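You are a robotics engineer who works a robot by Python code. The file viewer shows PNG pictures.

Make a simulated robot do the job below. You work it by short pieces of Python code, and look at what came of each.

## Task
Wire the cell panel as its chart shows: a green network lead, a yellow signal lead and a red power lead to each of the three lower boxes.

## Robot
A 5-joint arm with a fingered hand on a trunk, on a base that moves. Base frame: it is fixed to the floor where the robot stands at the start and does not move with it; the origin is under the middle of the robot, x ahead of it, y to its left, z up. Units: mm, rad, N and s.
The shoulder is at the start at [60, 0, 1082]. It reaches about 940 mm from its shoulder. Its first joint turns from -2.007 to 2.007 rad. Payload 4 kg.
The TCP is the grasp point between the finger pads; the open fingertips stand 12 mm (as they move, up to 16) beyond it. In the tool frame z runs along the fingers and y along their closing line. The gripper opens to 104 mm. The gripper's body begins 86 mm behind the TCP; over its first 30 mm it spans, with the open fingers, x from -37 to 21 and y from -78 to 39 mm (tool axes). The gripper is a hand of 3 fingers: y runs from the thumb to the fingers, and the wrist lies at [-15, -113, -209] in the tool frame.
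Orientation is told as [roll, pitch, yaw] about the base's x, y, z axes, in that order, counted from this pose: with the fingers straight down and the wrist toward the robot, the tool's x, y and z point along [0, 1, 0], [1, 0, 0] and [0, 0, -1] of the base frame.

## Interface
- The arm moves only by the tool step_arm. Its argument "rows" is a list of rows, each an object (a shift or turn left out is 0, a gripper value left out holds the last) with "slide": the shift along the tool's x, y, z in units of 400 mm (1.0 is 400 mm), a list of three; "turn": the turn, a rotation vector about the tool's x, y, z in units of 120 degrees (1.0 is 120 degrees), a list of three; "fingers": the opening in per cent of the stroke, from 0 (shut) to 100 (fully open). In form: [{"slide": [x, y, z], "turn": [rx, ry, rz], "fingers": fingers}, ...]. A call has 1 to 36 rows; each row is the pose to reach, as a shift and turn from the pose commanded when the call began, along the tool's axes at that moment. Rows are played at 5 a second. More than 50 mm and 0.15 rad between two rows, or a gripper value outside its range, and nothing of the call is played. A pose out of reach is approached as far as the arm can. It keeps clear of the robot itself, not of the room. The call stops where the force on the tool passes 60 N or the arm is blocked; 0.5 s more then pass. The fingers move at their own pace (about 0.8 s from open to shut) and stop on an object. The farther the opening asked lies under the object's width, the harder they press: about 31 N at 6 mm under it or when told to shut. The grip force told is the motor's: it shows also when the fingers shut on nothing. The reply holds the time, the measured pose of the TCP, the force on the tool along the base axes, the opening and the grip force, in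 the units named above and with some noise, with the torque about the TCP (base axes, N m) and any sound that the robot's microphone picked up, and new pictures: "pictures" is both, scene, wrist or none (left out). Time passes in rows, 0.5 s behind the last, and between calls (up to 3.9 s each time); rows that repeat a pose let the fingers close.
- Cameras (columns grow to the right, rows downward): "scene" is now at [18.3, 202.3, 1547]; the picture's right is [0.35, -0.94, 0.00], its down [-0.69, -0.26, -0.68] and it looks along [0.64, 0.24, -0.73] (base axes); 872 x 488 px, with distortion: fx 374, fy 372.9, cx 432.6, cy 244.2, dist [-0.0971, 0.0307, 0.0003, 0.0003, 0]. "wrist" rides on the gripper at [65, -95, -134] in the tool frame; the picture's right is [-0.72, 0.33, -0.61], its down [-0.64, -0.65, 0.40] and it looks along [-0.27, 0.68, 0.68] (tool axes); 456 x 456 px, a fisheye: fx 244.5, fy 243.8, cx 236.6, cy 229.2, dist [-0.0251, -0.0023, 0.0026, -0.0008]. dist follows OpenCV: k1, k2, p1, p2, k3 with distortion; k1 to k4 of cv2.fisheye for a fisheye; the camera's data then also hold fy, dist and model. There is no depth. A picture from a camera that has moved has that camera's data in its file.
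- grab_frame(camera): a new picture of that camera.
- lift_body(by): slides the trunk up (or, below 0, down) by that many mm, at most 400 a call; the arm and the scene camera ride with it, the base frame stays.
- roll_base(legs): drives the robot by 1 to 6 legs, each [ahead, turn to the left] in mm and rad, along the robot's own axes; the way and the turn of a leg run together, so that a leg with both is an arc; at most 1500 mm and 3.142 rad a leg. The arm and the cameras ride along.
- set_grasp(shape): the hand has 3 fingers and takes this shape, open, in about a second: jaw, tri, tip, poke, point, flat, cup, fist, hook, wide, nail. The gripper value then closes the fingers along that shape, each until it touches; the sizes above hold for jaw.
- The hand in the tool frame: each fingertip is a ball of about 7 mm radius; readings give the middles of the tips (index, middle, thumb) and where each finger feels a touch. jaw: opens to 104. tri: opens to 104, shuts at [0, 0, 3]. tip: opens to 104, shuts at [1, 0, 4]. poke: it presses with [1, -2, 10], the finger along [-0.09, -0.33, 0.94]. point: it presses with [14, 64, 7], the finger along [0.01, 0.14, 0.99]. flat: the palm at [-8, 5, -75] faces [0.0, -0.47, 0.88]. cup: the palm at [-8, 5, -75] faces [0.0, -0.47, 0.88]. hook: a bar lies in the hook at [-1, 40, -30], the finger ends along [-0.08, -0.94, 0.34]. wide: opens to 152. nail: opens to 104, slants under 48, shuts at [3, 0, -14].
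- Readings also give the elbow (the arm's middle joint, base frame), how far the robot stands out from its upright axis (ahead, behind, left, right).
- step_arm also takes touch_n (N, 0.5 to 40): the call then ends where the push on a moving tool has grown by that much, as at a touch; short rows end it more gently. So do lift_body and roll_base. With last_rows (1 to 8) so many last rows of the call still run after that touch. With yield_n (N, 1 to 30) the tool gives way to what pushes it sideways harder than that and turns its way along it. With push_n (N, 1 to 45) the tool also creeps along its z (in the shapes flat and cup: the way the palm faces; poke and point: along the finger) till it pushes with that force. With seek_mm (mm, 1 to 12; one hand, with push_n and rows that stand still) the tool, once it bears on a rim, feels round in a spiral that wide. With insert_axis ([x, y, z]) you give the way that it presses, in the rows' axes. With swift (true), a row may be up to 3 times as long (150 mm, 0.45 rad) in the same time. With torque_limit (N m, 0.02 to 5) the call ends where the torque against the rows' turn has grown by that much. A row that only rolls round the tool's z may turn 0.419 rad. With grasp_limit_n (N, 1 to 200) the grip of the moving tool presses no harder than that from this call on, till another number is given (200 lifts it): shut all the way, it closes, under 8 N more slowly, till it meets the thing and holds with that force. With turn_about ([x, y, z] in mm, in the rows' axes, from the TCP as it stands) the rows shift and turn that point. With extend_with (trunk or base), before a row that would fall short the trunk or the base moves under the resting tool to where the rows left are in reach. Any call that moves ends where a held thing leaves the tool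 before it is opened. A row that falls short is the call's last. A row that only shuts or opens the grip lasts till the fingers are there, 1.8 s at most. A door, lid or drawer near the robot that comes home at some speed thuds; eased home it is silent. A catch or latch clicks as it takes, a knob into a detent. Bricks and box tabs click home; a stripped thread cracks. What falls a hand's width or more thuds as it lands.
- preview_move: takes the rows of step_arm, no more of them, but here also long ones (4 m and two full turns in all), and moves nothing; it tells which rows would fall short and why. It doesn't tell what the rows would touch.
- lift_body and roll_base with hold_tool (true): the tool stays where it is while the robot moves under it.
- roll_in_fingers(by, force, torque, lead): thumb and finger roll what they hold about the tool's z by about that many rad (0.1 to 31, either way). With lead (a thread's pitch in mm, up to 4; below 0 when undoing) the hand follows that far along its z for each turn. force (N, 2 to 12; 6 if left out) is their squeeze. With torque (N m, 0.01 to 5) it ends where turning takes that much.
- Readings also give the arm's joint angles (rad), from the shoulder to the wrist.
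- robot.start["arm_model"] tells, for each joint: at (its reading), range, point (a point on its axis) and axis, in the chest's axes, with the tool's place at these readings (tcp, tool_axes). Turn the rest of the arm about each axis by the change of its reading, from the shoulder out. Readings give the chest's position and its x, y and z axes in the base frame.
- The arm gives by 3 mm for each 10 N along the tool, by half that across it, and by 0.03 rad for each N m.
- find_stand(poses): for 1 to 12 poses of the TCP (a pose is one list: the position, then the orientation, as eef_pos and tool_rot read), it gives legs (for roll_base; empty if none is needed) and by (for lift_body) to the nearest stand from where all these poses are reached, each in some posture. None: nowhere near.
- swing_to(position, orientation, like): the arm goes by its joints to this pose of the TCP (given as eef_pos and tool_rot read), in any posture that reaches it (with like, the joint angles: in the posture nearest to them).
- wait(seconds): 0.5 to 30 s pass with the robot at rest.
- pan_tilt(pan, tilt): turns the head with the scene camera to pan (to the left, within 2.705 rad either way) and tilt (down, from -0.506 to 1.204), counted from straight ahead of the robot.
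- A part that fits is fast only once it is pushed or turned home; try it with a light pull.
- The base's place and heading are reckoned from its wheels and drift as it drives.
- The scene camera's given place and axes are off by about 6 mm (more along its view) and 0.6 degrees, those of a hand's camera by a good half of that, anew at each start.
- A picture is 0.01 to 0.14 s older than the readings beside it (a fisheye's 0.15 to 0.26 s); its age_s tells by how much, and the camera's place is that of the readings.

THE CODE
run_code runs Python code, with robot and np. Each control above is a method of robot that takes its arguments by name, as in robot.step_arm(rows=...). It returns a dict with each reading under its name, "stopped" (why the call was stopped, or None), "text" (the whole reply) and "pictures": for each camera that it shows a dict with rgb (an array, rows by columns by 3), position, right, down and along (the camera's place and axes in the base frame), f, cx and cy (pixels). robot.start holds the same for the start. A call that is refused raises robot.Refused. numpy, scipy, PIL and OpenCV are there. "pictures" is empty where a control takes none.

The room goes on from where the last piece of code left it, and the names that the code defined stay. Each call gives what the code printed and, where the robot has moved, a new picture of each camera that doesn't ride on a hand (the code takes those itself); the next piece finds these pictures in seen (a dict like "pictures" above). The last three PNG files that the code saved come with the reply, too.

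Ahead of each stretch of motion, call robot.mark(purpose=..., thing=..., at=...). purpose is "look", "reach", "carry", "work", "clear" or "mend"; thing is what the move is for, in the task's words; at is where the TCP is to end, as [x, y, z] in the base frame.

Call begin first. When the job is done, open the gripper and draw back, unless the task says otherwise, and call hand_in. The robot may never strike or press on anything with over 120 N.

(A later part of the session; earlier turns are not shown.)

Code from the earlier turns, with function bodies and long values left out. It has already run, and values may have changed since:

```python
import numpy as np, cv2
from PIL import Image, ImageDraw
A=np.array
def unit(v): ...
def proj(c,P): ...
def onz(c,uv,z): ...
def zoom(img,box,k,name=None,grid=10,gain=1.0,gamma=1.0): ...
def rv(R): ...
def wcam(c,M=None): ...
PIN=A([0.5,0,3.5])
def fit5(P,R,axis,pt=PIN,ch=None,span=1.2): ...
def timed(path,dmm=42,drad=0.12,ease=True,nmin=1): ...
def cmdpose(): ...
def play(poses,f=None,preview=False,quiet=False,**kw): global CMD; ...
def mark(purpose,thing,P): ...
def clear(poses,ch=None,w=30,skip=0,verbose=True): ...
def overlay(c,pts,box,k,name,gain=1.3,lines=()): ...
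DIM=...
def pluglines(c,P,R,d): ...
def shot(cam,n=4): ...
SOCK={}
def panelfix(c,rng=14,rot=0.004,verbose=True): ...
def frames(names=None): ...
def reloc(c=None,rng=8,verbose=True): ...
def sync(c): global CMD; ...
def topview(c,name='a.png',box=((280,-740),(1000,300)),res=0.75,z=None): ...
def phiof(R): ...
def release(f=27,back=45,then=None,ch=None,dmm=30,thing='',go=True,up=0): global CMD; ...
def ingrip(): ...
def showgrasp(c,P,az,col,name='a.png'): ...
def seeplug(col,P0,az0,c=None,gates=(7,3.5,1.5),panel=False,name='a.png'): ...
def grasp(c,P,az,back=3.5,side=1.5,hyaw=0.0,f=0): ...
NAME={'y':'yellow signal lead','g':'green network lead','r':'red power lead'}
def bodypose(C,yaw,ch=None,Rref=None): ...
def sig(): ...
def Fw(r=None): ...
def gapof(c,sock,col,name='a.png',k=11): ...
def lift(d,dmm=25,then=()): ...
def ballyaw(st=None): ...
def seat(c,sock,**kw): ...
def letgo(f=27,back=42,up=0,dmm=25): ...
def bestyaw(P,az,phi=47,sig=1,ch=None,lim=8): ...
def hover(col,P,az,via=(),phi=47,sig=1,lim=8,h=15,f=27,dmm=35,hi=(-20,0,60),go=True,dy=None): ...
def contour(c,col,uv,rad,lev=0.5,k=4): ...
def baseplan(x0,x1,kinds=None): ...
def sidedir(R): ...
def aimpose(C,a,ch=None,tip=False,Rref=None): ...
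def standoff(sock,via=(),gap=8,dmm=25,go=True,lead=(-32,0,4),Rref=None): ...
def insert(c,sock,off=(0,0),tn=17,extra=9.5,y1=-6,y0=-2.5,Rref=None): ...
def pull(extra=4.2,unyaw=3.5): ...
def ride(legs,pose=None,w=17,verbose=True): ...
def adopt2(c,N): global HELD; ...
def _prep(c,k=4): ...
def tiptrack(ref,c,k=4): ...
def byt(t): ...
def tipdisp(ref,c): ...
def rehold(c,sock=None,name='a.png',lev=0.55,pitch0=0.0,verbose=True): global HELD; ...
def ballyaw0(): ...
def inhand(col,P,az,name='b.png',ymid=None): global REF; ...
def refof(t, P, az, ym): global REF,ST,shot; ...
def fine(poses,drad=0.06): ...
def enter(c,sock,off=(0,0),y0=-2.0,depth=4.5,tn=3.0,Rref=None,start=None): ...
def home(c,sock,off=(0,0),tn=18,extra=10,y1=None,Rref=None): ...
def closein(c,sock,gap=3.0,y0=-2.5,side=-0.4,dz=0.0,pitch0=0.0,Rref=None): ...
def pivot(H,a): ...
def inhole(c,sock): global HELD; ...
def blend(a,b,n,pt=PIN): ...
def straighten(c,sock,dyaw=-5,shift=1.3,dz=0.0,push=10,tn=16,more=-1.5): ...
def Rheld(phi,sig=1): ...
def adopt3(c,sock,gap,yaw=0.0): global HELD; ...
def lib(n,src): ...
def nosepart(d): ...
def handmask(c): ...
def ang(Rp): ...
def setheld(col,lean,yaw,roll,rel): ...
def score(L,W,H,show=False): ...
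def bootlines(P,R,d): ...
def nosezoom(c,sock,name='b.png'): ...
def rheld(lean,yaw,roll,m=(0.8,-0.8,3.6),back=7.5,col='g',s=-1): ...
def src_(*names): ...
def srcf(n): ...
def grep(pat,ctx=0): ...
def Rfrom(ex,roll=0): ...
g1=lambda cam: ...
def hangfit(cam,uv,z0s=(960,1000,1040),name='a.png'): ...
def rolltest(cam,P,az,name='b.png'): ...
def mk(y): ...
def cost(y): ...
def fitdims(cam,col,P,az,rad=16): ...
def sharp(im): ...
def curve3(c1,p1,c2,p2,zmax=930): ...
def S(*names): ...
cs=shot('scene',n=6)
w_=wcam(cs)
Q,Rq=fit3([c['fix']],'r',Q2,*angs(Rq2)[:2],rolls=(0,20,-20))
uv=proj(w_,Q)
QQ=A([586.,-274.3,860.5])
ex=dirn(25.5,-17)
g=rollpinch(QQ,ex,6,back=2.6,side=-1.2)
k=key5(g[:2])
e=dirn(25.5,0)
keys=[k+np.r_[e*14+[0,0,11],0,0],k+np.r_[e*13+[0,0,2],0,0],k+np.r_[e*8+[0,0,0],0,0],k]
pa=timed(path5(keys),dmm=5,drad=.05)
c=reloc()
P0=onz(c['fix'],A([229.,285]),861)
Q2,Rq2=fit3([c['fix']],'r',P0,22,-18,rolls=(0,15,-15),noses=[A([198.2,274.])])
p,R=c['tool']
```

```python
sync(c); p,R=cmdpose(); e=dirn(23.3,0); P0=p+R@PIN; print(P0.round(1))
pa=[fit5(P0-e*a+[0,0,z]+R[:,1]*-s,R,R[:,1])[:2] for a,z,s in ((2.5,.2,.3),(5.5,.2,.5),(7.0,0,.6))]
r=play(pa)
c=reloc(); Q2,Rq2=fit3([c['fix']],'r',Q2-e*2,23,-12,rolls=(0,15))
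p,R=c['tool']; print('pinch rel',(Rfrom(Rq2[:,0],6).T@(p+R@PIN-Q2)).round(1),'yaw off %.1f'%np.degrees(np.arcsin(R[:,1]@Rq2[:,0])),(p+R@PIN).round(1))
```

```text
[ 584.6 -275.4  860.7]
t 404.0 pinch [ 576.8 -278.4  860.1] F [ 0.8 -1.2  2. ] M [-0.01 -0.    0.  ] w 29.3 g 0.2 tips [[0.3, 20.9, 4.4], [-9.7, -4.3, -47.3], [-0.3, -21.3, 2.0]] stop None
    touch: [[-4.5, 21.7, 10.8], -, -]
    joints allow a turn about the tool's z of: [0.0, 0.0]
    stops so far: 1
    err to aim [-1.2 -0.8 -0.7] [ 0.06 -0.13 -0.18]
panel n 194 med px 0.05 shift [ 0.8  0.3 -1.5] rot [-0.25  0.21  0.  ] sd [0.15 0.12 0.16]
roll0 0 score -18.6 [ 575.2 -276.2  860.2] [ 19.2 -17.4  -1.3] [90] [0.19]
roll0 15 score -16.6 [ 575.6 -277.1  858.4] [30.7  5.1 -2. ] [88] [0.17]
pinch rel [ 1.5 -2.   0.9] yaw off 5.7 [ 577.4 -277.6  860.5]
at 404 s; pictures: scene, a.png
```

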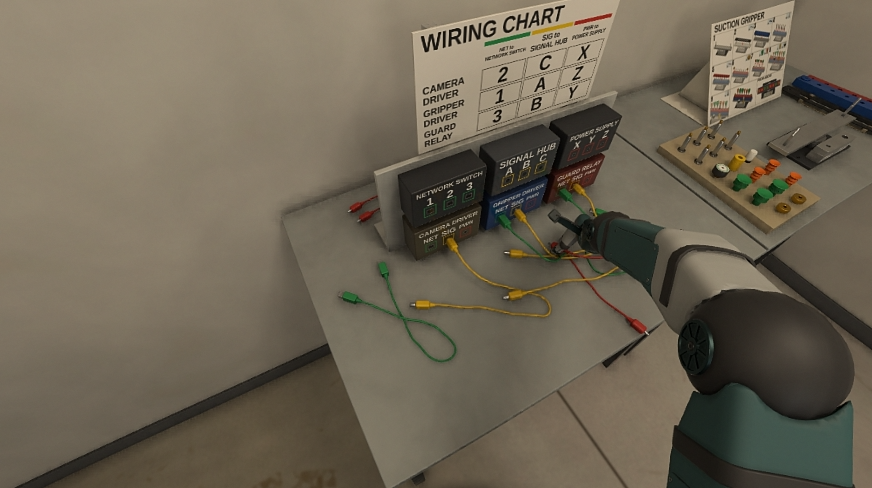

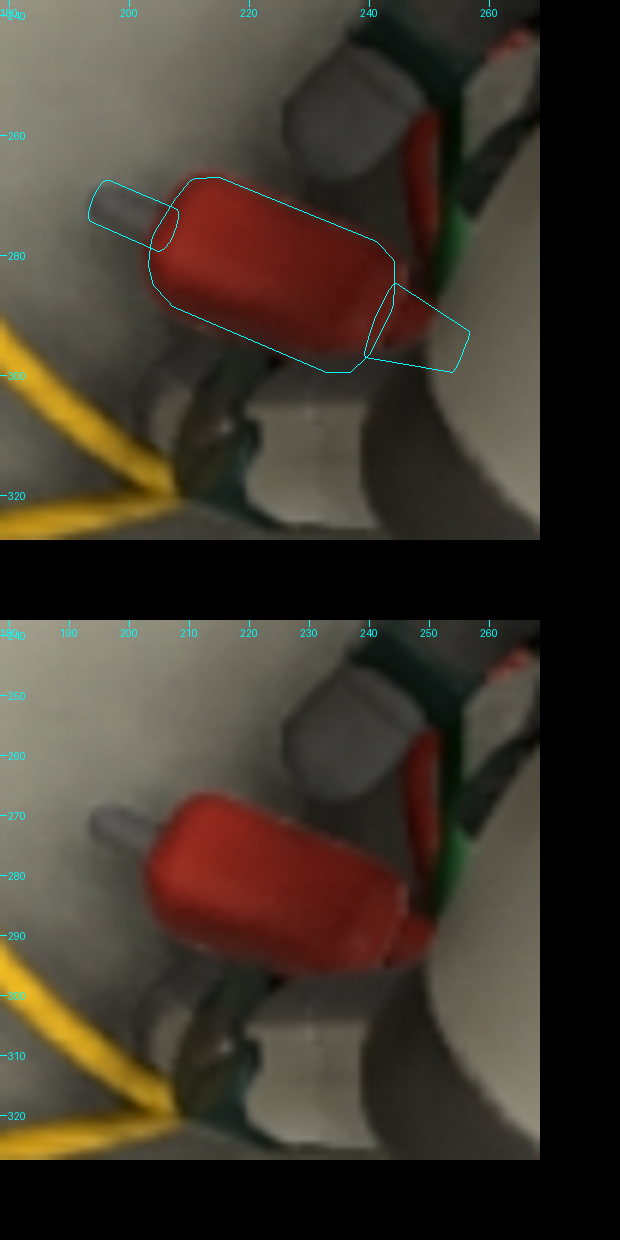

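```python
sync(c); p,R=cmdpose(); e=dirn(22,0); P0=p+R@PIN
g=fit5(P0-e*2.6+R[:,1]*-.8+[0,0,.1],R,R[:,1])[:2]
r=play([g,g,g,g],f=[27,27,0,0],grasp_limit_n=200)
c=reloc(); Q2,Rq2=fit3([c['fix']],'r',Q2,22,-14,rolls=(0,15))
p,R=c['tool']; print('pinch rel',(Rfrom(Rq2[:,0],6).T@(p+R@PIN-Q2)).round(1),'yaw off %.1f'%np.degrees(np.arcsin(R[:,1]@Rq2[:,0])),(p+R@PIN).round(1))
```

```text
t 405.8 pinch [ 573.9 -279.   859.6] F [ 1.  -0.7  1.9] M [-0.01 -0.    0.01] w 5.5 g 15.7 tips [[0.5, 12.2, 6.0], [-9.1, -2.7, -51.1], [-0.1, -10.6, 3.1]] stop None
    mean force: [0.78, 0.23, 2.11]
    touch: [[0.5, 8.8, 4.7], -, [0.6, -7.2, 2.8]]
    joints allow a turn about the tool's z of: [0.0, 0.0]
    stops so far: 1
    err to aim [-0.9 -1.2 -1. ] [-0.01  0.06 -0.06]
panel n 193 med px 0.05 shift [-0.2  1.7  1.2] rot [-0.22  0.15 -0.05] sd [0.16 0.13 0.17]
roll0 0 score -17.4 [ 576.8 -279.6  859.8] [ 22.7 -12.9   5.9] [88] [0.35]
roll0 15 score -17.4 [ 576.8 -279.6  859.8] [ 22.6 -13.    6.7] [88] [0.34]
pinch rel [-1.5  2.  -0.3] yaw off 1.8 [ 574.7 -278.3  860. ]
at 406 s; pictures: scene, a.png
```

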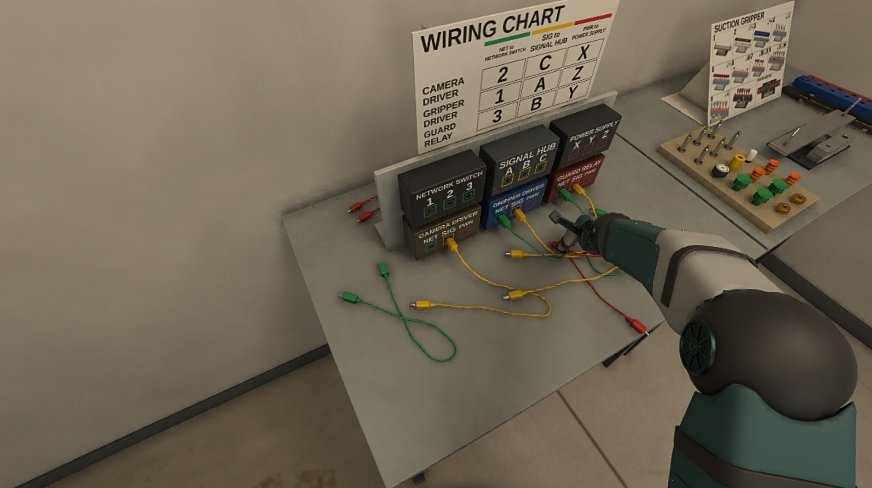

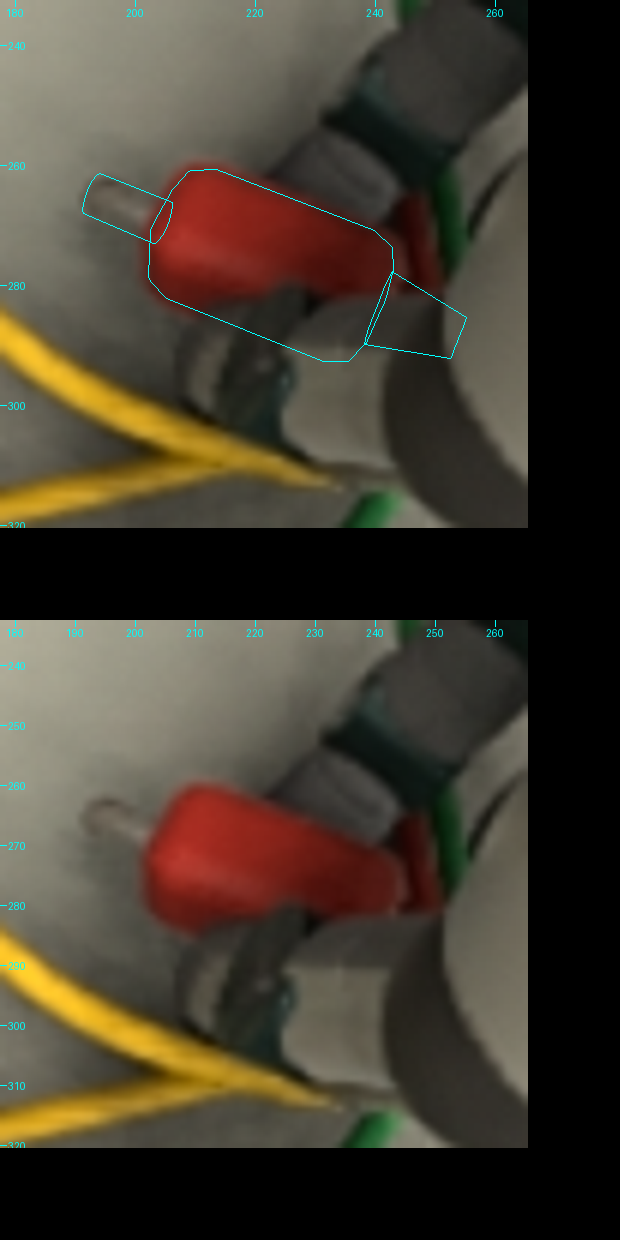

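```python
p,R=c['tool']; Rr_=Rfrom(Rq2[:,0],6)
HELD=dict(col='r',P=R.T@(Q2-p),R=R.T@Rr_); print(heldinfo()); losfix(); print(heldinfo()); HELD['by']=0.; REF=dict(HELD,c=c)
sync(c); k0=key5()
pa=tosock('gripPWR',[k0+[3,1,14,0,.03]],gap=9,lead=(-34,0,0),dmm=22,drad=.11,go=False); print(sag(pa))
mark('carry',NAME['r'],pa[-1][0]); play(pa)
c=reloc(); refitr(c,'gripPWR',sp=8,sy=3)
```

```text
lean 33.2 yaw -1.8 roll -0.7 pinch rel [-1.5  2.  -0.3]
lean 33.2 yaw -1.8 roll -0.7 pinch rel [-1.3  1.2 -1.4]
clear {'table': (8.3, 0, 0), 'boxes': (22.2, 9, 1)} qmargin 0.97 reach 0.909
10 rows; roll 23.6 [ 657.32 -276.8   893.52   58.42    1.27]
[866.6, 877.4, 882.8, 886.2, 888.8, 891.0, 892.7, 893.5, 893.5, 893.5]
t 408.5 pinch [ 656.3 -276.1  895.5] F [-0.4 -0.  -0.9] M [ 0.01 -0.01  0.01] w 4.5 g 14.3 tips [[3.0, 13.1, 5.0], [-9.1, -2.0, -59.3], [-2.4, -11.8, 3.6]] stop None
    touch: [[1.4, 8.6, 5.6], -, [-0.6, -7.4, 2.9]]
    joints allow a turn about the tool's z of: [0.524, 0.0]
    stops so far: 1
    err to aim [-1.1  0.7  2. ] [-0.12 -0.35 -0.21]
panel n 179 med px 0.08 shift [2.4 0.7 1. ] rot [-0.01  0.48  0.12] sd [0.07 0.06 0.05]
held: lean 45.8 yaw 4.0 roll -3.4 pinch rel [-1.4  0.8 -1.1] n 91/105 e 0.23 
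gripPWR nose [-9.1  6.5 -3.1] yaw,pitch,roll [  8.1 -10.3  27.5] | lean 45.8 yaw 4.0 roll -3.4 pinch rel [-1.4  0.8 -1.1]
at 408 s; pictures: scene, a.png
```

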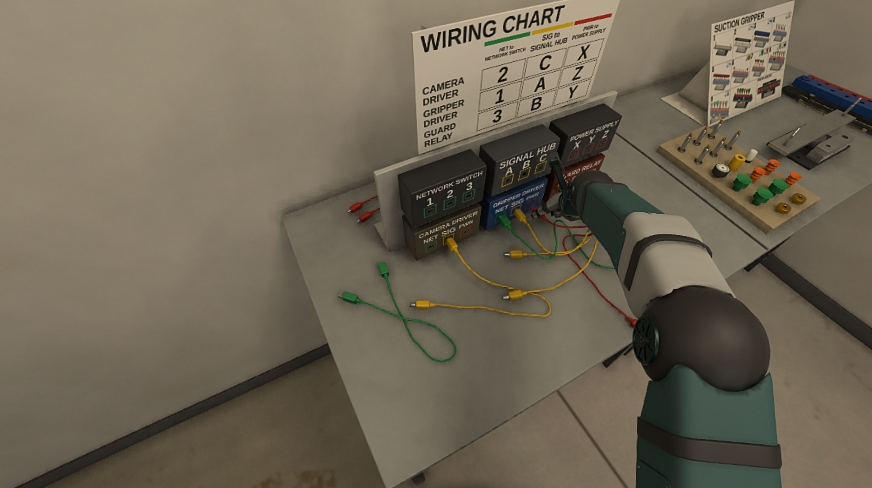

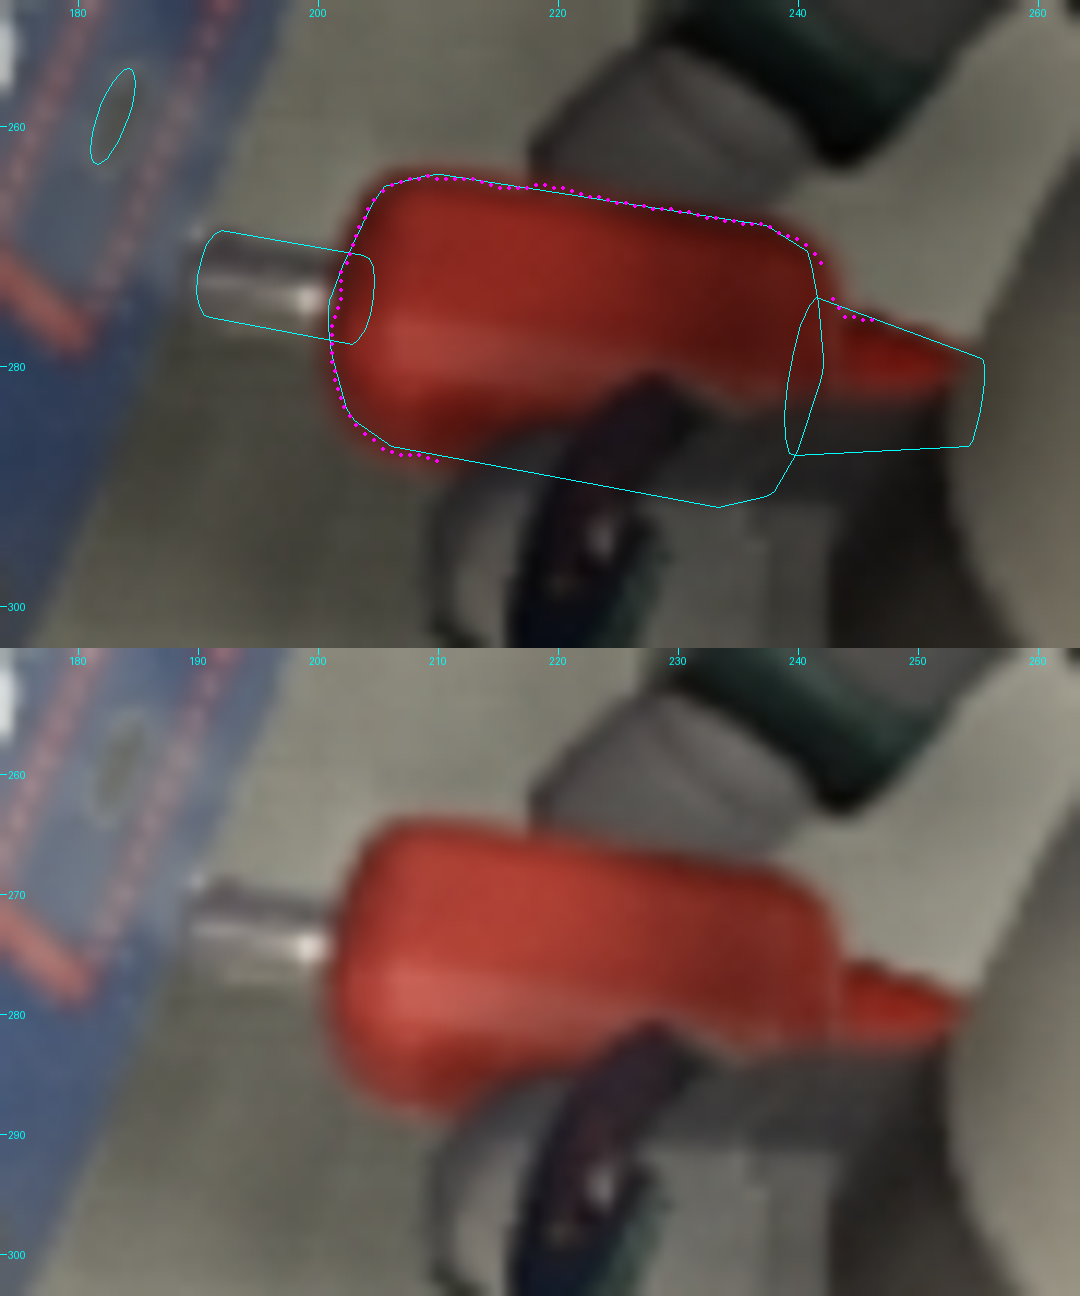

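```python
cs=shot('scene',n=10); w_=wcam(cs)
try:
    cf,x,_=panelfix(w_,8)
except Exception as e: print(e); cf=w_
p,R=c['tool']; Qw=p+R@HELD['P']; Rw=R@HELD['R']; uv=proj(cf,Qw)
box=(uv[0]-32,uv[1]-18,uv[0]+22,uv[1]+14)
I=overlay(cf,[SOCK['gripPWR']],box,20,None,lines=frames(['gripPWR','gripSIG'])+pluglines(cf,Qw,Rw,DIM['r']),gain=1.6); J=zoom(cf,box,20,None,5,gain=1.9,gamma=.8)
O=Image.new('RGB',(I.width,I.height*2)); O.paste(I,(0,0)); O.paste(J,(0,I.height)); O.save('a.png')
print(unit(Qw-cf['position']).round(2),unit(Qw-c['fix']['position']).round(2))
S('panelfix','ridges','coarse','fpts','frames','contour','plugres','shot','nosepart','parts')
```

```text
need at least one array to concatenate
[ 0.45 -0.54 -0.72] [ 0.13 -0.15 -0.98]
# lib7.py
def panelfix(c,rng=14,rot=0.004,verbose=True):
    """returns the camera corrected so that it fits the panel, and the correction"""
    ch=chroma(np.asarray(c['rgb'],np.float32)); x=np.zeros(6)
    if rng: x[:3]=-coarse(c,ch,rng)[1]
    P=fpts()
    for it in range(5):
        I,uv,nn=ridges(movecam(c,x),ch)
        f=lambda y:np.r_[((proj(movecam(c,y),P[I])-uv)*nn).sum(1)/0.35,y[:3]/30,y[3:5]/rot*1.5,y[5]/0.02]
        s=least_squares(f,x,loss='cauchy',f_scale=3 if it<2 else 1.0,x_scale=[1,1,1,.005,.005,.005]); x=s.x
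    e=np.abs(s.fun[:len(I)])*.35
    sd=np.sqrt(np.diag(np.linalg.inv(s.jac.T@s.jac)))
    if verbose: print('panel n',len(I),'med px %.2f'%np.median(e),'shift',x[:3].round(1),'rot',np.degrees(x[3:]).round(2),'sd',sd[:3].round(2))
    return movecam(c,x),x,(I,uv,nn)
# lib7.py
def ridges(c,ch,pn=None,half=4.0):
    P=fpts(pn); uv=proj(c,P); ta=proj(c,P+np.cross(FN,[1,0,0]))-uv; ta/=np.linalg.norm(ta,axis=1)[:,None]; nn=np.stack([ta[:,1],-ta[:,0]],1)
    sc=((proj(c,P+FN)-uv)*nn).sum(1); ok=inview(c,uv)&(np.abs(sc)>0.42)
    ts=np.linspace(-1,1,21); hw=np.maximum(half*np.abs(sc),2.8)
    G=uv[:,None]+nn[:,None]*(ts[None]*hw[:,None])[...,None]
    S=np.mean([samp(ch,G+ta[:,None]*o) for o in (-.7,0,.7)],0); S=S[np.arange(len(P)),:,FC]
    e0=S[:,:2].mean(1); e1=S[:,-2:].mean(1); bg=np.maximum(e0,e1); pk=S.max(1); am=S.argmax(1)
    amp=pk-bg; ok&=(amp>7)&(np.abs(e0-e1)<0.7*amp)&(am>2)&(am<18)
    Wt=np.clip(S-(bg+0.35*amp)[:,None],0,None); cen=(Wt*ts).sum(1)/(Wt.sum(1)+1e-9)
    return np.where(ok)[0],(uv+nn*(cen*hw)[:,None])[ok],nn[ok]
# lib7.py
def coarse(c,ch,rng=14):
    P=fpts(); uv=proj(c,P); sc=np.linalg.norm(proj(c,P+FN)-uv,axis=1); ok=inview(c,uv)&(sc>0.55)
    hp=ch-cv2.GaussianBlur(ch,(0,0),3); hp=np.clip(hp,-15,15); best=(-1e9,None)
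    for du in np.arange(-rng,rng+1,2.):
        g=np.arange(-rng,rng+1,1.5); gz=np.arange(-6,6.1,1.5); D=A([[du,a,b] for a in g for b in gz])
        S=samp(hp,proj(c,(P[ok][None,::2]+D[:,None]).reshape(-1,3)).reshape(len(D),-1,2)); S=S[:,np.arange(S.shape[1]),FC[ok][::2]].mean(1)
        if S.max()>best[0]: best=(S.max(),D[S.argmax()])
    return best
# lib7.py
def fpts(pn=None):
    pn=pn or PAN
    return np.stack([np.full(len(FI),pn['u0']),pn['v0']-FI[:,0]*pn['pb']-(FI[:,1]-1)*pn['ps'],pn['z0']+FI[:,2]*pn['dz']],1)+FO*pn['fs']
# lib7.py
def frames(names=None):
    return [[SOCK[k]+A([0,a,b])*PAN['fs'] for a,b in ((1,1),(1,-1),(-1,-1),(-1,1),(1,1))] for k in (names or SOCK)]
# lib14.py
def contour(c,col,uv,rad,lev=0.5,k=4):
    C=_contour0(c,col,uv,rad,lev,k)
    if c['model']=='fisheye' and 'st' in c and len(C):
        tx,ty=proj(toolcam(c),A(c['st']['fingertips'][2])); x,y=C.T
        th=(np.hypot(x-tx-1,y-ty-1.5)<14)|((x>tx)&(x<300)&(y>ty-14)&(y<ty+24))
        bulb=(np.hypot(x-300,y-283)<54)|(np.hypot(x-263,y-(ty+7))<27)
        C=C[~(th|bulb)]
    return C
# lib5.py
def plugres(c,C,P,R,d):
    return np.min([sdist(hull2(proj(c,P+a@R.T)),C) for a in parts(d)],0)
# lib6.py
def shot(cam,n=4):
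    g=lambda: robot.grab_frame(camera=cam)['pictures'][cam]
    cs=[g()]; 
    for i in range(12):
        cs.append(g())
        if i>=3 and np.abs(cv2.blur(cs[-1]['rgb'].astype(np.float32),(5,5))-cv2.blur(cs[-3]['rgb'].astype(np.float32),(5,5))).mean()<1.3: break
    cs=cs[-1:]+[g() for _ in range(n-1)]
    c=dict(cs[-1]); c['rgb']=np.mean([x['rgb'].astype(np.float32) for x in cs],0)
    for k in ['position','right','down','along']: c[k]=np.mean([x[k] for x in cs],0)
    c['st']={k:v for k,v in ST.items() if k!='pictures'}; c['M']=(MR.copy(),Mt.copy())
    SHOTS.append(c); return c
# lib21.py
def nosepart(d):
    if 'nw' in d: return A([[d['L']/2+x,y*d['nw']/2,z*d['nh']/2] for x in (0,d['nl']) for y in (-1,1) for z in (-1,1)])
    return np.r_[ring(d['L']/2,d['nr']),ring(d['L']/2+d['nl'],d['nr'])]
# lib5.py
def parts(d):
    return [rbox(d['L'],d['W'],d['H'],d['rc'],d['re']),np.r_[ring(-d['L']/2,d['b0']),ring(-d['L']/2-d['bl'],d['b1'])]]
at 408 s; pictures: a.png
```

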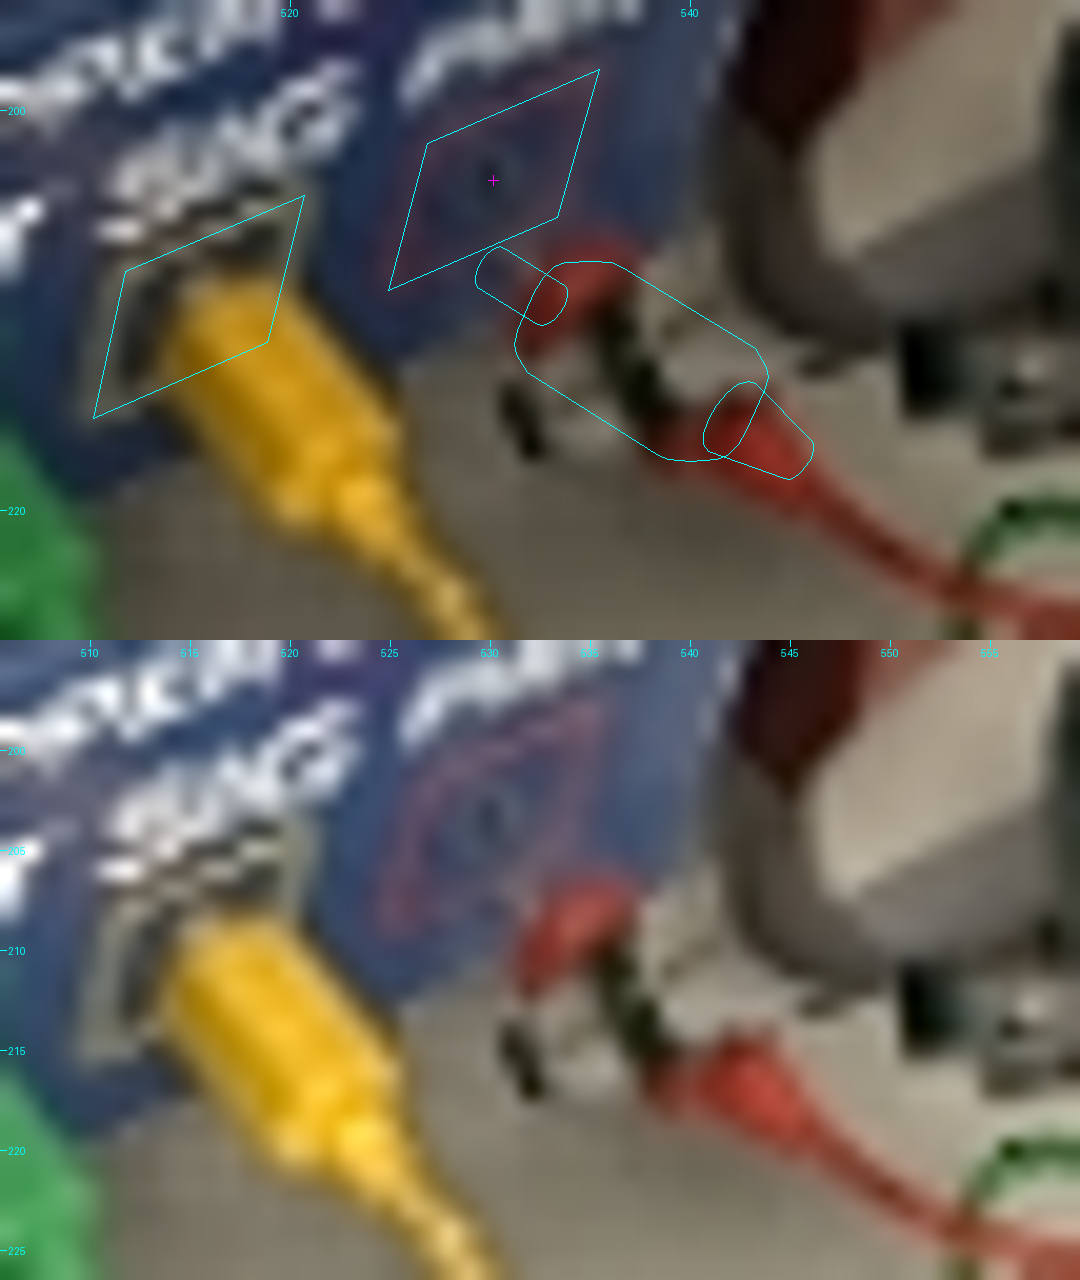

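```python
lib(56,'''
def scenefix(cs,sock=None,names=None,verbose=True):
    """shift the scene picture's centre so that the socket frames fit"""
    w=wcam(cs); ch=chroma(np.asarray(w['rgb'],np.float32)); P=fpts(); uv=proj(w,P)
    hp=ch-cv2.GaussianBlur(ch,(0,0),2.0); hp=np.clip(hp,-20,20)
    ok=np.ones(len(P),bool) if sock is None else np.linalg.norm(P-SOCK[sock],axis=1)<190
    g=np.arange(-4,4.01,.1); D=A([[a,b] for a in g for b in g])
    Sx=samp(hp,uv[ok][None]+D[:,None]); Sx=Sx[:,np.arange(ok.sum()),FC[ok]].mean(1); d=D[Sx.argmax()]
    if verbose: print('scene shift px',d.round(2),'score %.1f'%Sx.max())
    return dict(w,cx=w['cx']+d[0],cy=w['cy']+d[1])
def thumbmask(cam,c,C,grow=0.0):
    """which outline points are not on the thumb (as a chain of balls)"""
    p,R=c['tool']; t=A(c['st']['fingertips'][2],float); t=A([t[0]*.6,-12.5,2.8])
    ch_=[(t+(A([1.,-20,-22])-t)*s,8.3+1.5*s) for s in np.linspace(0,1,8)]+[(A([1.,-20,-22])+A([0,-9,-25.])*s,10+3*s) for s in np.linspace(0,1,6)]
    ok=np.ones(len(C),bool)
    for b,r in ch_:
        B=p+R@b; uv=proj(cam,B); sc=np.linalg.norm(proj(cam,B+cam['right'])-uv); ok&=np.linalg.norm(C-uv,axis=1)>(r+grow)*sc+.6
    return ok
def refit2(c,cf,sock=None,name='a.png',lev=.5,adopt=True,ws=.22,nose=None,snose=None,starts=(0,7,-7),sy=5,sp=12):
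    """held round plug from the wrist and the scene picture together"""
    global HELD
    col=HELD['col']; d=DIM[col]; p,R=c['tool']; wc=c['fix']; P0,Rt=p+R@HELD['P'],R@HELD['R']
    C1=contour(wc,col,proj(wc,P0),50,lev=lev); C2=contour(cf,col,proj(cf,P0),17,lev=lev,k=8); C2=C2[thumbmask(cf,c,C2)]
    tp=A(c['st']['fingertips']); y=0.8
    mk=lambda x:(P0+Rt@x[:3],Rt@Rz(x[3])@Ry(x[4])@Rv(A([x[5],0,0])),d); best=None
    for a in starts:
        x=A([0,0,0,0,np.radians(a),0,0,0.])
        for g1_,g2_ in ((3.5,1.8),(2,1.2),(1.2,.8),(.9,.6)):
            K1=C1[np.abs(plugres(wc,C1,*mk(x))-x[6])<g1_]; K2=C2[np.abs(plugres(cf,C2,*mk(x))-x[7])<g2_]
            def f(z):
                Q,Rq,_=mk(z); ro=lambda e,g:np.sign(e)*np.sqrt(np.log1p((e/(g/3))**2))*(g/3); N=Q+Rq[:,0]*(d['L']/2+d['nl'])
                ex=np.r_[(proj(wc,N)-nose)/0.4 if nose is not None else [],(proj(cf,N)-snose)/0.3 if snose is not None else []]
                Qt=R.T@(Q-p)
                return np.r_[ro(plugres(wc,K1,Q,Rq,d)-z[6],g1_)/.7,ro(plugres(cf,K2,Q,Rq,d)-z[7],g2_)/ws/2,ex,z[0]/3,(Qt[1]-y)/.6,z[2]/2,z[3:6]/np.radians([sy,sp,12]),z[6]/.3,z[7]/.15]
            s=least_squares(f,x,x_scale=[1,1,1,.05,.05,.05,.2,.2]); x=s.x
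        sc=s.cost+0.25*(len(C1)-len(K1))+.15*(len(C2)-len(K2))
        if best is None or sc<best[0]: best=(sc,x,K1,K2)
    _,x,K1,K2=best; Q,Rq,_=mk(x); H=HELD; HELD=dict(HELD,P=R.T@(Q-p),R=R.T@Rq); HELD['by']=float(np.degrees(np.arcsin(-HELD['R'][1,0])))
    print('n %d/%d %d/%d'%(len(K1),len(C1),len(K2),len(C2)),x[6:].round(2))
    if sock: nosestate(c,sock)
    else: print(heldinfo())
    L=pluglines(wc,Q,Rq,d); L2=pluglines(cf,Q,Rq,d); O=Image.new('RGB',(1900,1100))
    if sock:
        t=np.linspace(0,2*np.pi,25); h=[SOCK[sock]+(d['nr']+.4)*np.stack([0*t,np.cos(t),np.sin(t)],1)]+frames([sock]); L+=h; L2+=h
    for i,(cam,K,LL,b,k) in enumerate(((wc,K1,L,(50,28,40,24),10),(cf,K2,L2,(24,16,20,11),20))):
        uv=np.round(proj(cam,Q)); box=(uv[0]-b[0],uv[1]-b[1],uv[0]+b[2],uv[1]+b[3]); I=overlay(cam,[],box,k,None,lines=LL,gain=1.5); D=ImageDraw.Draw(I)
        for u_ in K: X,Y=(u_-box[:2]+.5)*k; D.ellipse([X-1.5,Y-1.5,X+1.5,Y+1.5],fill=(255,0,255))
        O.paste(I,(950*i,0)); O.paste(zoom(cam,box,k,None,10 if i==0 else 5,gain=1.8,gamma=.8),(950*i,550))
    O.save(name)
    if not adopt: HELD=H
''')
cf=scenefix(cs,'gripPWR'); refit2(c,cf,'gripPWR')
```

```text
scene shift px [-0.1 -0.1] score 5.7
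n 94/105 48/116 [0.19 0.04]
gripPWR nose [-9.2  7.3  1.2] yaw,pitch,roll [ 9.9  0.8 27.2] | lean 36.2 yaw 10.1 roll -4.1 pinch rel [-1.1  1.  -0.6]
at 408 s; pictures: a.png
```

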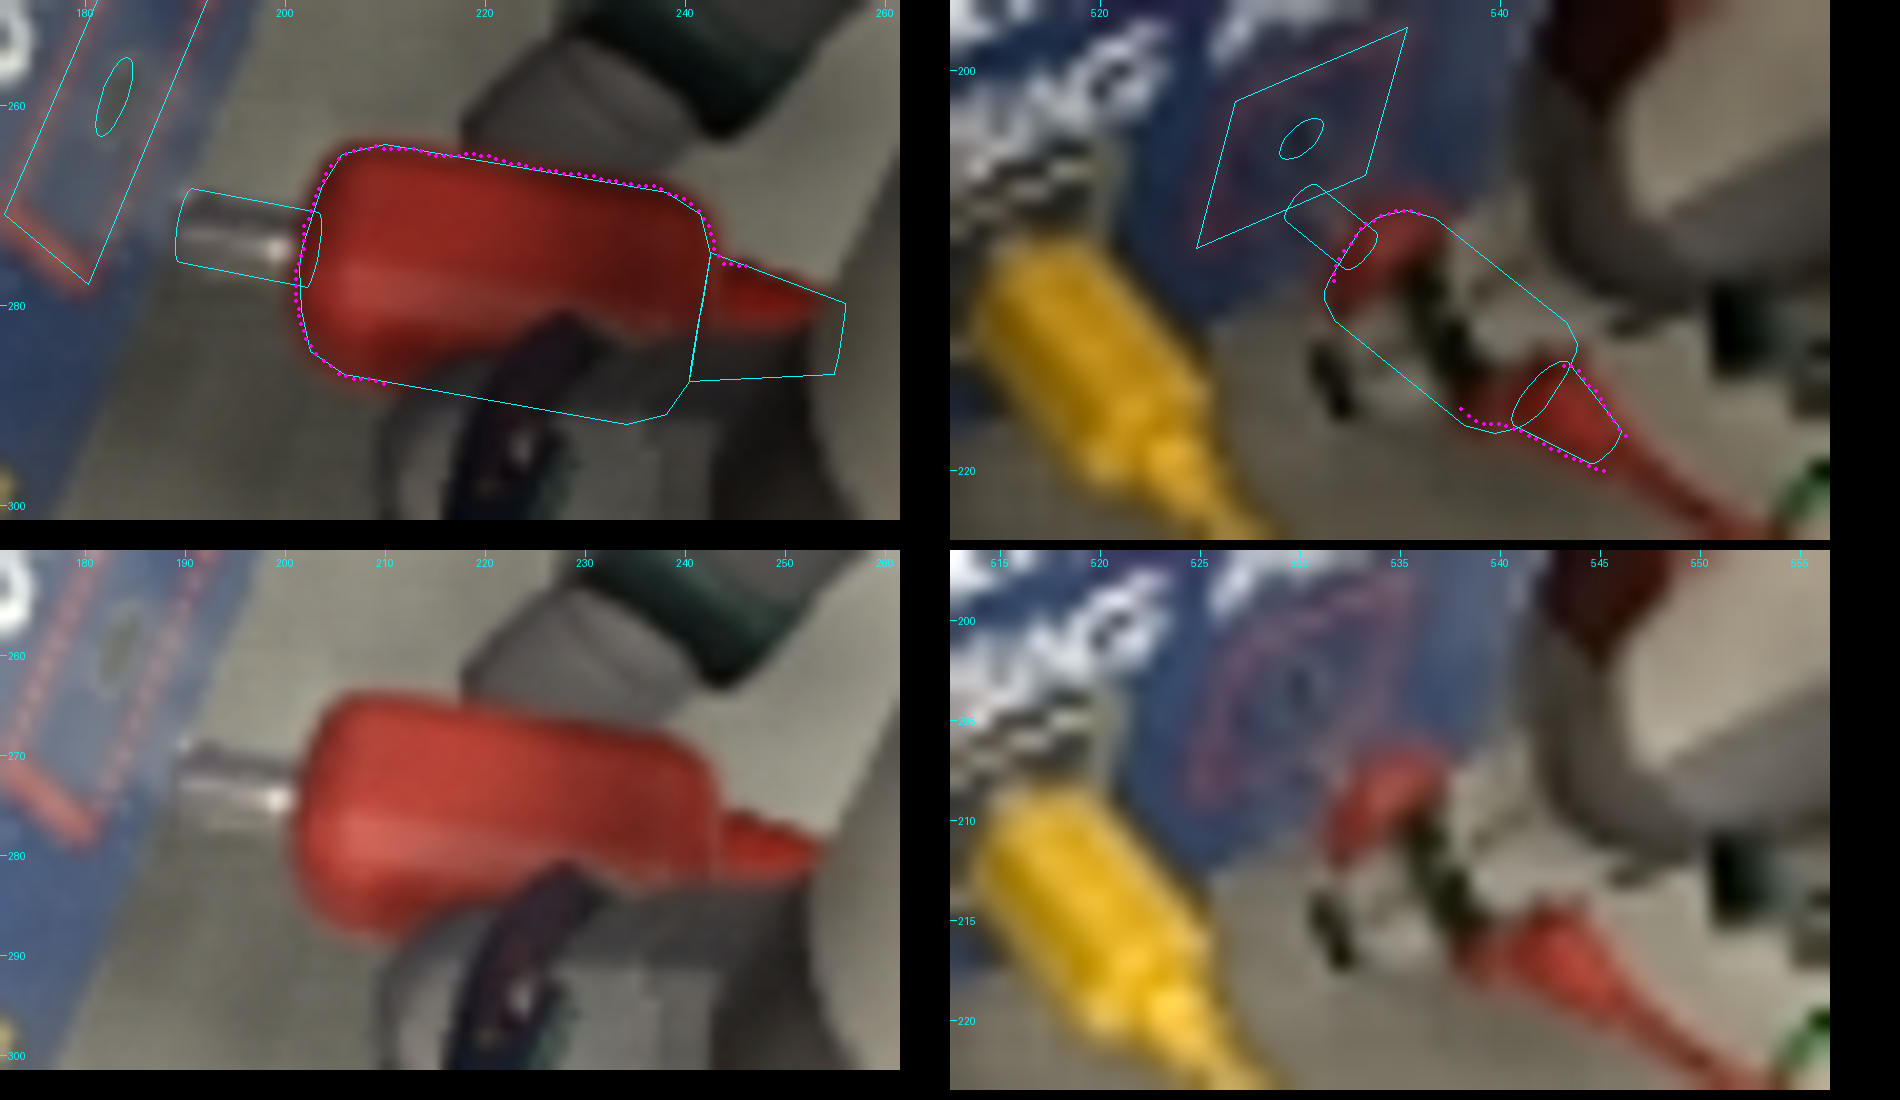

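```python
lib(57,'''
def see2(sock,n=8,**kw):
    c=reloc(verbose=False); cs=shot('scene',n=n); cf=scenefix(cs,sock); refit2(c,cf,sock,**kw); c['cf']=cf; return c
def square(c,sock,gap=3.5,yaw=0.0,pitch=0.0,off=(0,0),go=True):
    sync(c); g=aim2(SOCK[sock]+[-gap,off[0],off[1]],yaw,pitch); p,R=cmdpose(); d=DIM[HELD['col']]
    nt=HELD['P']+HELD['R'][:,0]*(d['L']/2+d['nl']); N0=p+R@nt; N1=g[0]+g[1]@nt; w_=rv(R.T@g[1]); path=[]
    for t in np.linspace(0,1,21):
        Rn=R@Rv(w_*t); Nn=N0+(N1-N0)*[t**2 if N1[0]>N0[0] else t**.5,t,t]; _,Rn=snap5(Nn-Rn@nt,Rn); path.append((Nn-Rn@nt,Rn))
    pa=timed(path,dmm=5,drad=.07); b,qm,rm=clear(pa,w=17); print(len(pa),'rows; roll %.1f'%np.degrees(g[2]),'hand turns',np.degrees(rv(g[1]@R.T)).round(1))
    if not go: return pa
    assert qm>.02 and rm<.99 and min(v[0] for v in b.values())>3
    mark('carry',NAME[HELD['col']],g[0]); return play(pa)
''')
square(c,'gripPWR',gap=4.0); c=see2('gripPWR')
```

```text
clear {'table': (29.2, 5, 0), 'boxes': (12.1, 5, 17)} qmargin 0.90 reach 0.935
6 rows; roll 35.2 hand turns [ 7.9  1.5 -9.8]
t 410.1 pinch [ 662.7 -277.7  894.4] F [-0.  -0.6 -0.6] M [ 0.01  0.03 -0.02] w 5.8 g 14.2 tips [[3.0, 13.1, 5.0], [-9.1, -2.0, -59.3], [-1.1, -12.6, 2.8]] stop None
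    touch: [[2.3, 8.5, 4.3], -, [-0.2, -7.6, 2.8]]
    joints allow a turn about the tool's z of: [0.0, 0.0]
    stops so far: 1
    err to aim [0.3 0.6 0.4] [-0.42 -0.26  0.15]
scene shift px [0.  0.3] score 5.9
n 94/111 43/140 [ 0.05 -0.01]
gripPWR nose [-2.4 -2.   1.6] yaw,pitch,roll [-0.7  2.5 30.7] | lean 33.6 yaw 10.6 roll -0.4 pinch rel [-1.8  1.2 -1.4]
at 410 s; pictures: scene, a.png
```

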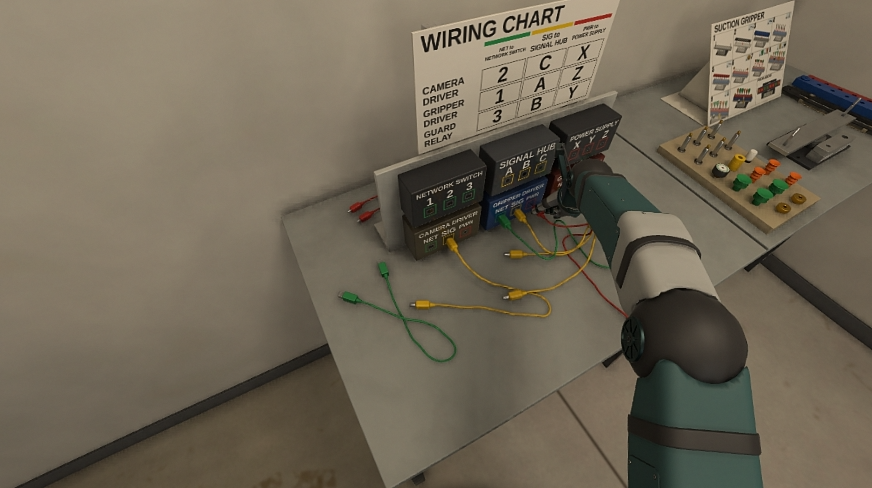

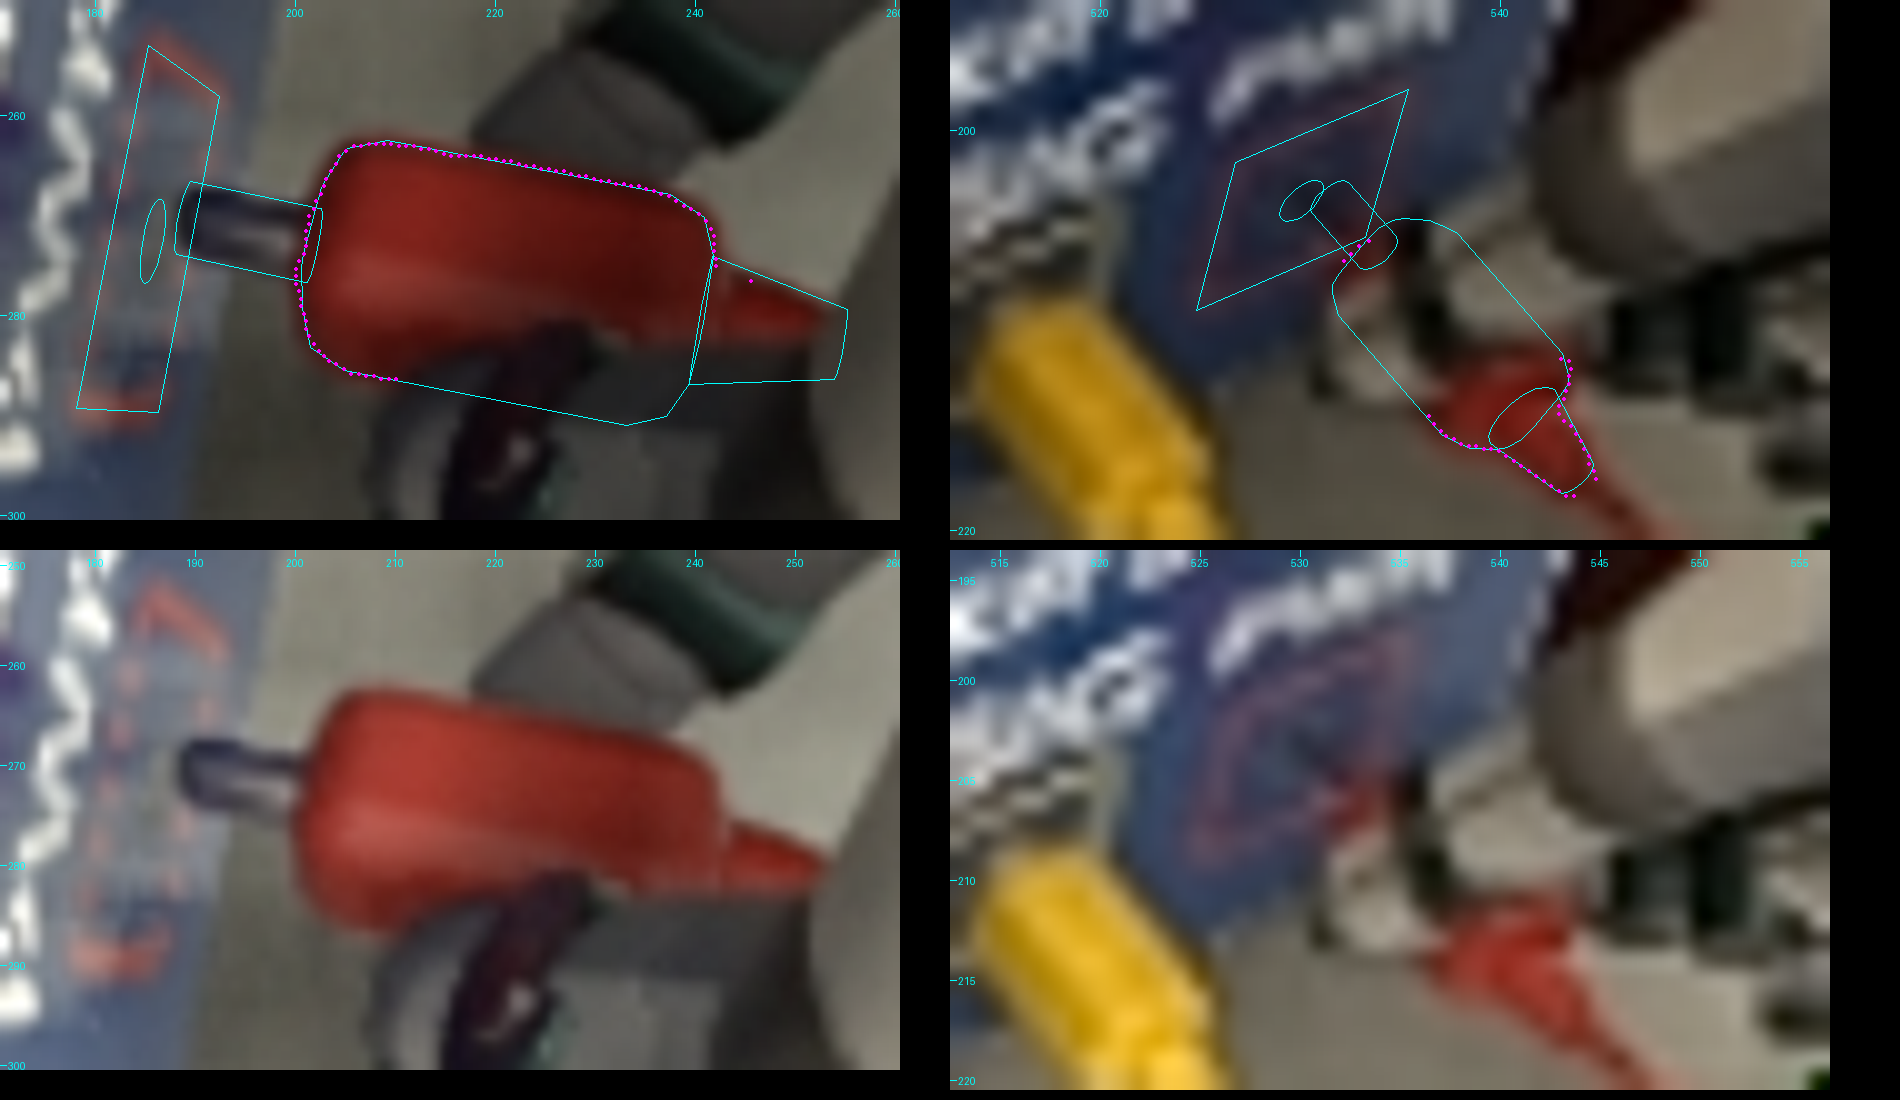

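```python
print('camera',c['fix']['position'].round(1))
square(c,'gripPWR',gap=2.6,yaw=0.5,pitch=2.0); c=see2('gripPWR',starts=(0,)); print('camera',c['fix']['position'].round(1))
```

```text
camera [ 649.6 -273.6 1067.3]
clear {'table': (27.8, 0, 0), 'boxes': (9.8, 0, 17)} qmargin 0.89 reach 0.937
1 rows; roll 30.6 hand turns [-0.1  0.5  1.2]
t 410.8 pinch [ 662.7 -278.   892.1] F [-0.5 -0.6 -0.8] M [-0.01  0.03 -0.02] w 5.8 g 14.0 tips [[0.1, 12.4, 4.5], [-9.1, -2.0, -59.3], [4.1, -11.5, 3.3]] stop None
    touch: [[0.1, 8.9, 5.1], -, [2.5, -7.8, 1.6]]
    joints allow a turn about the tool's z of: [0.0, 0.0]
    stops so far: 1
    err to aim [-0.4 -0.1 -0.3] [ 0.09 -0.09 -0.48]
scene shift px [-0.3  0. ] score 5.8
n 80/80 35/110 [-0.01 -0.15]
gripPWR nose [-3.6 -2.1 -0.8] yaw,pitch,roll [-5.  -0.2 36.3] | lean 32.9 yaw 5.4 roll -5.9 pinch rel [-1.4  0.5 -2. ]
camera [ 650.7 -272.6 1065.5]
at 411 s; pictures: scene, a.png
```

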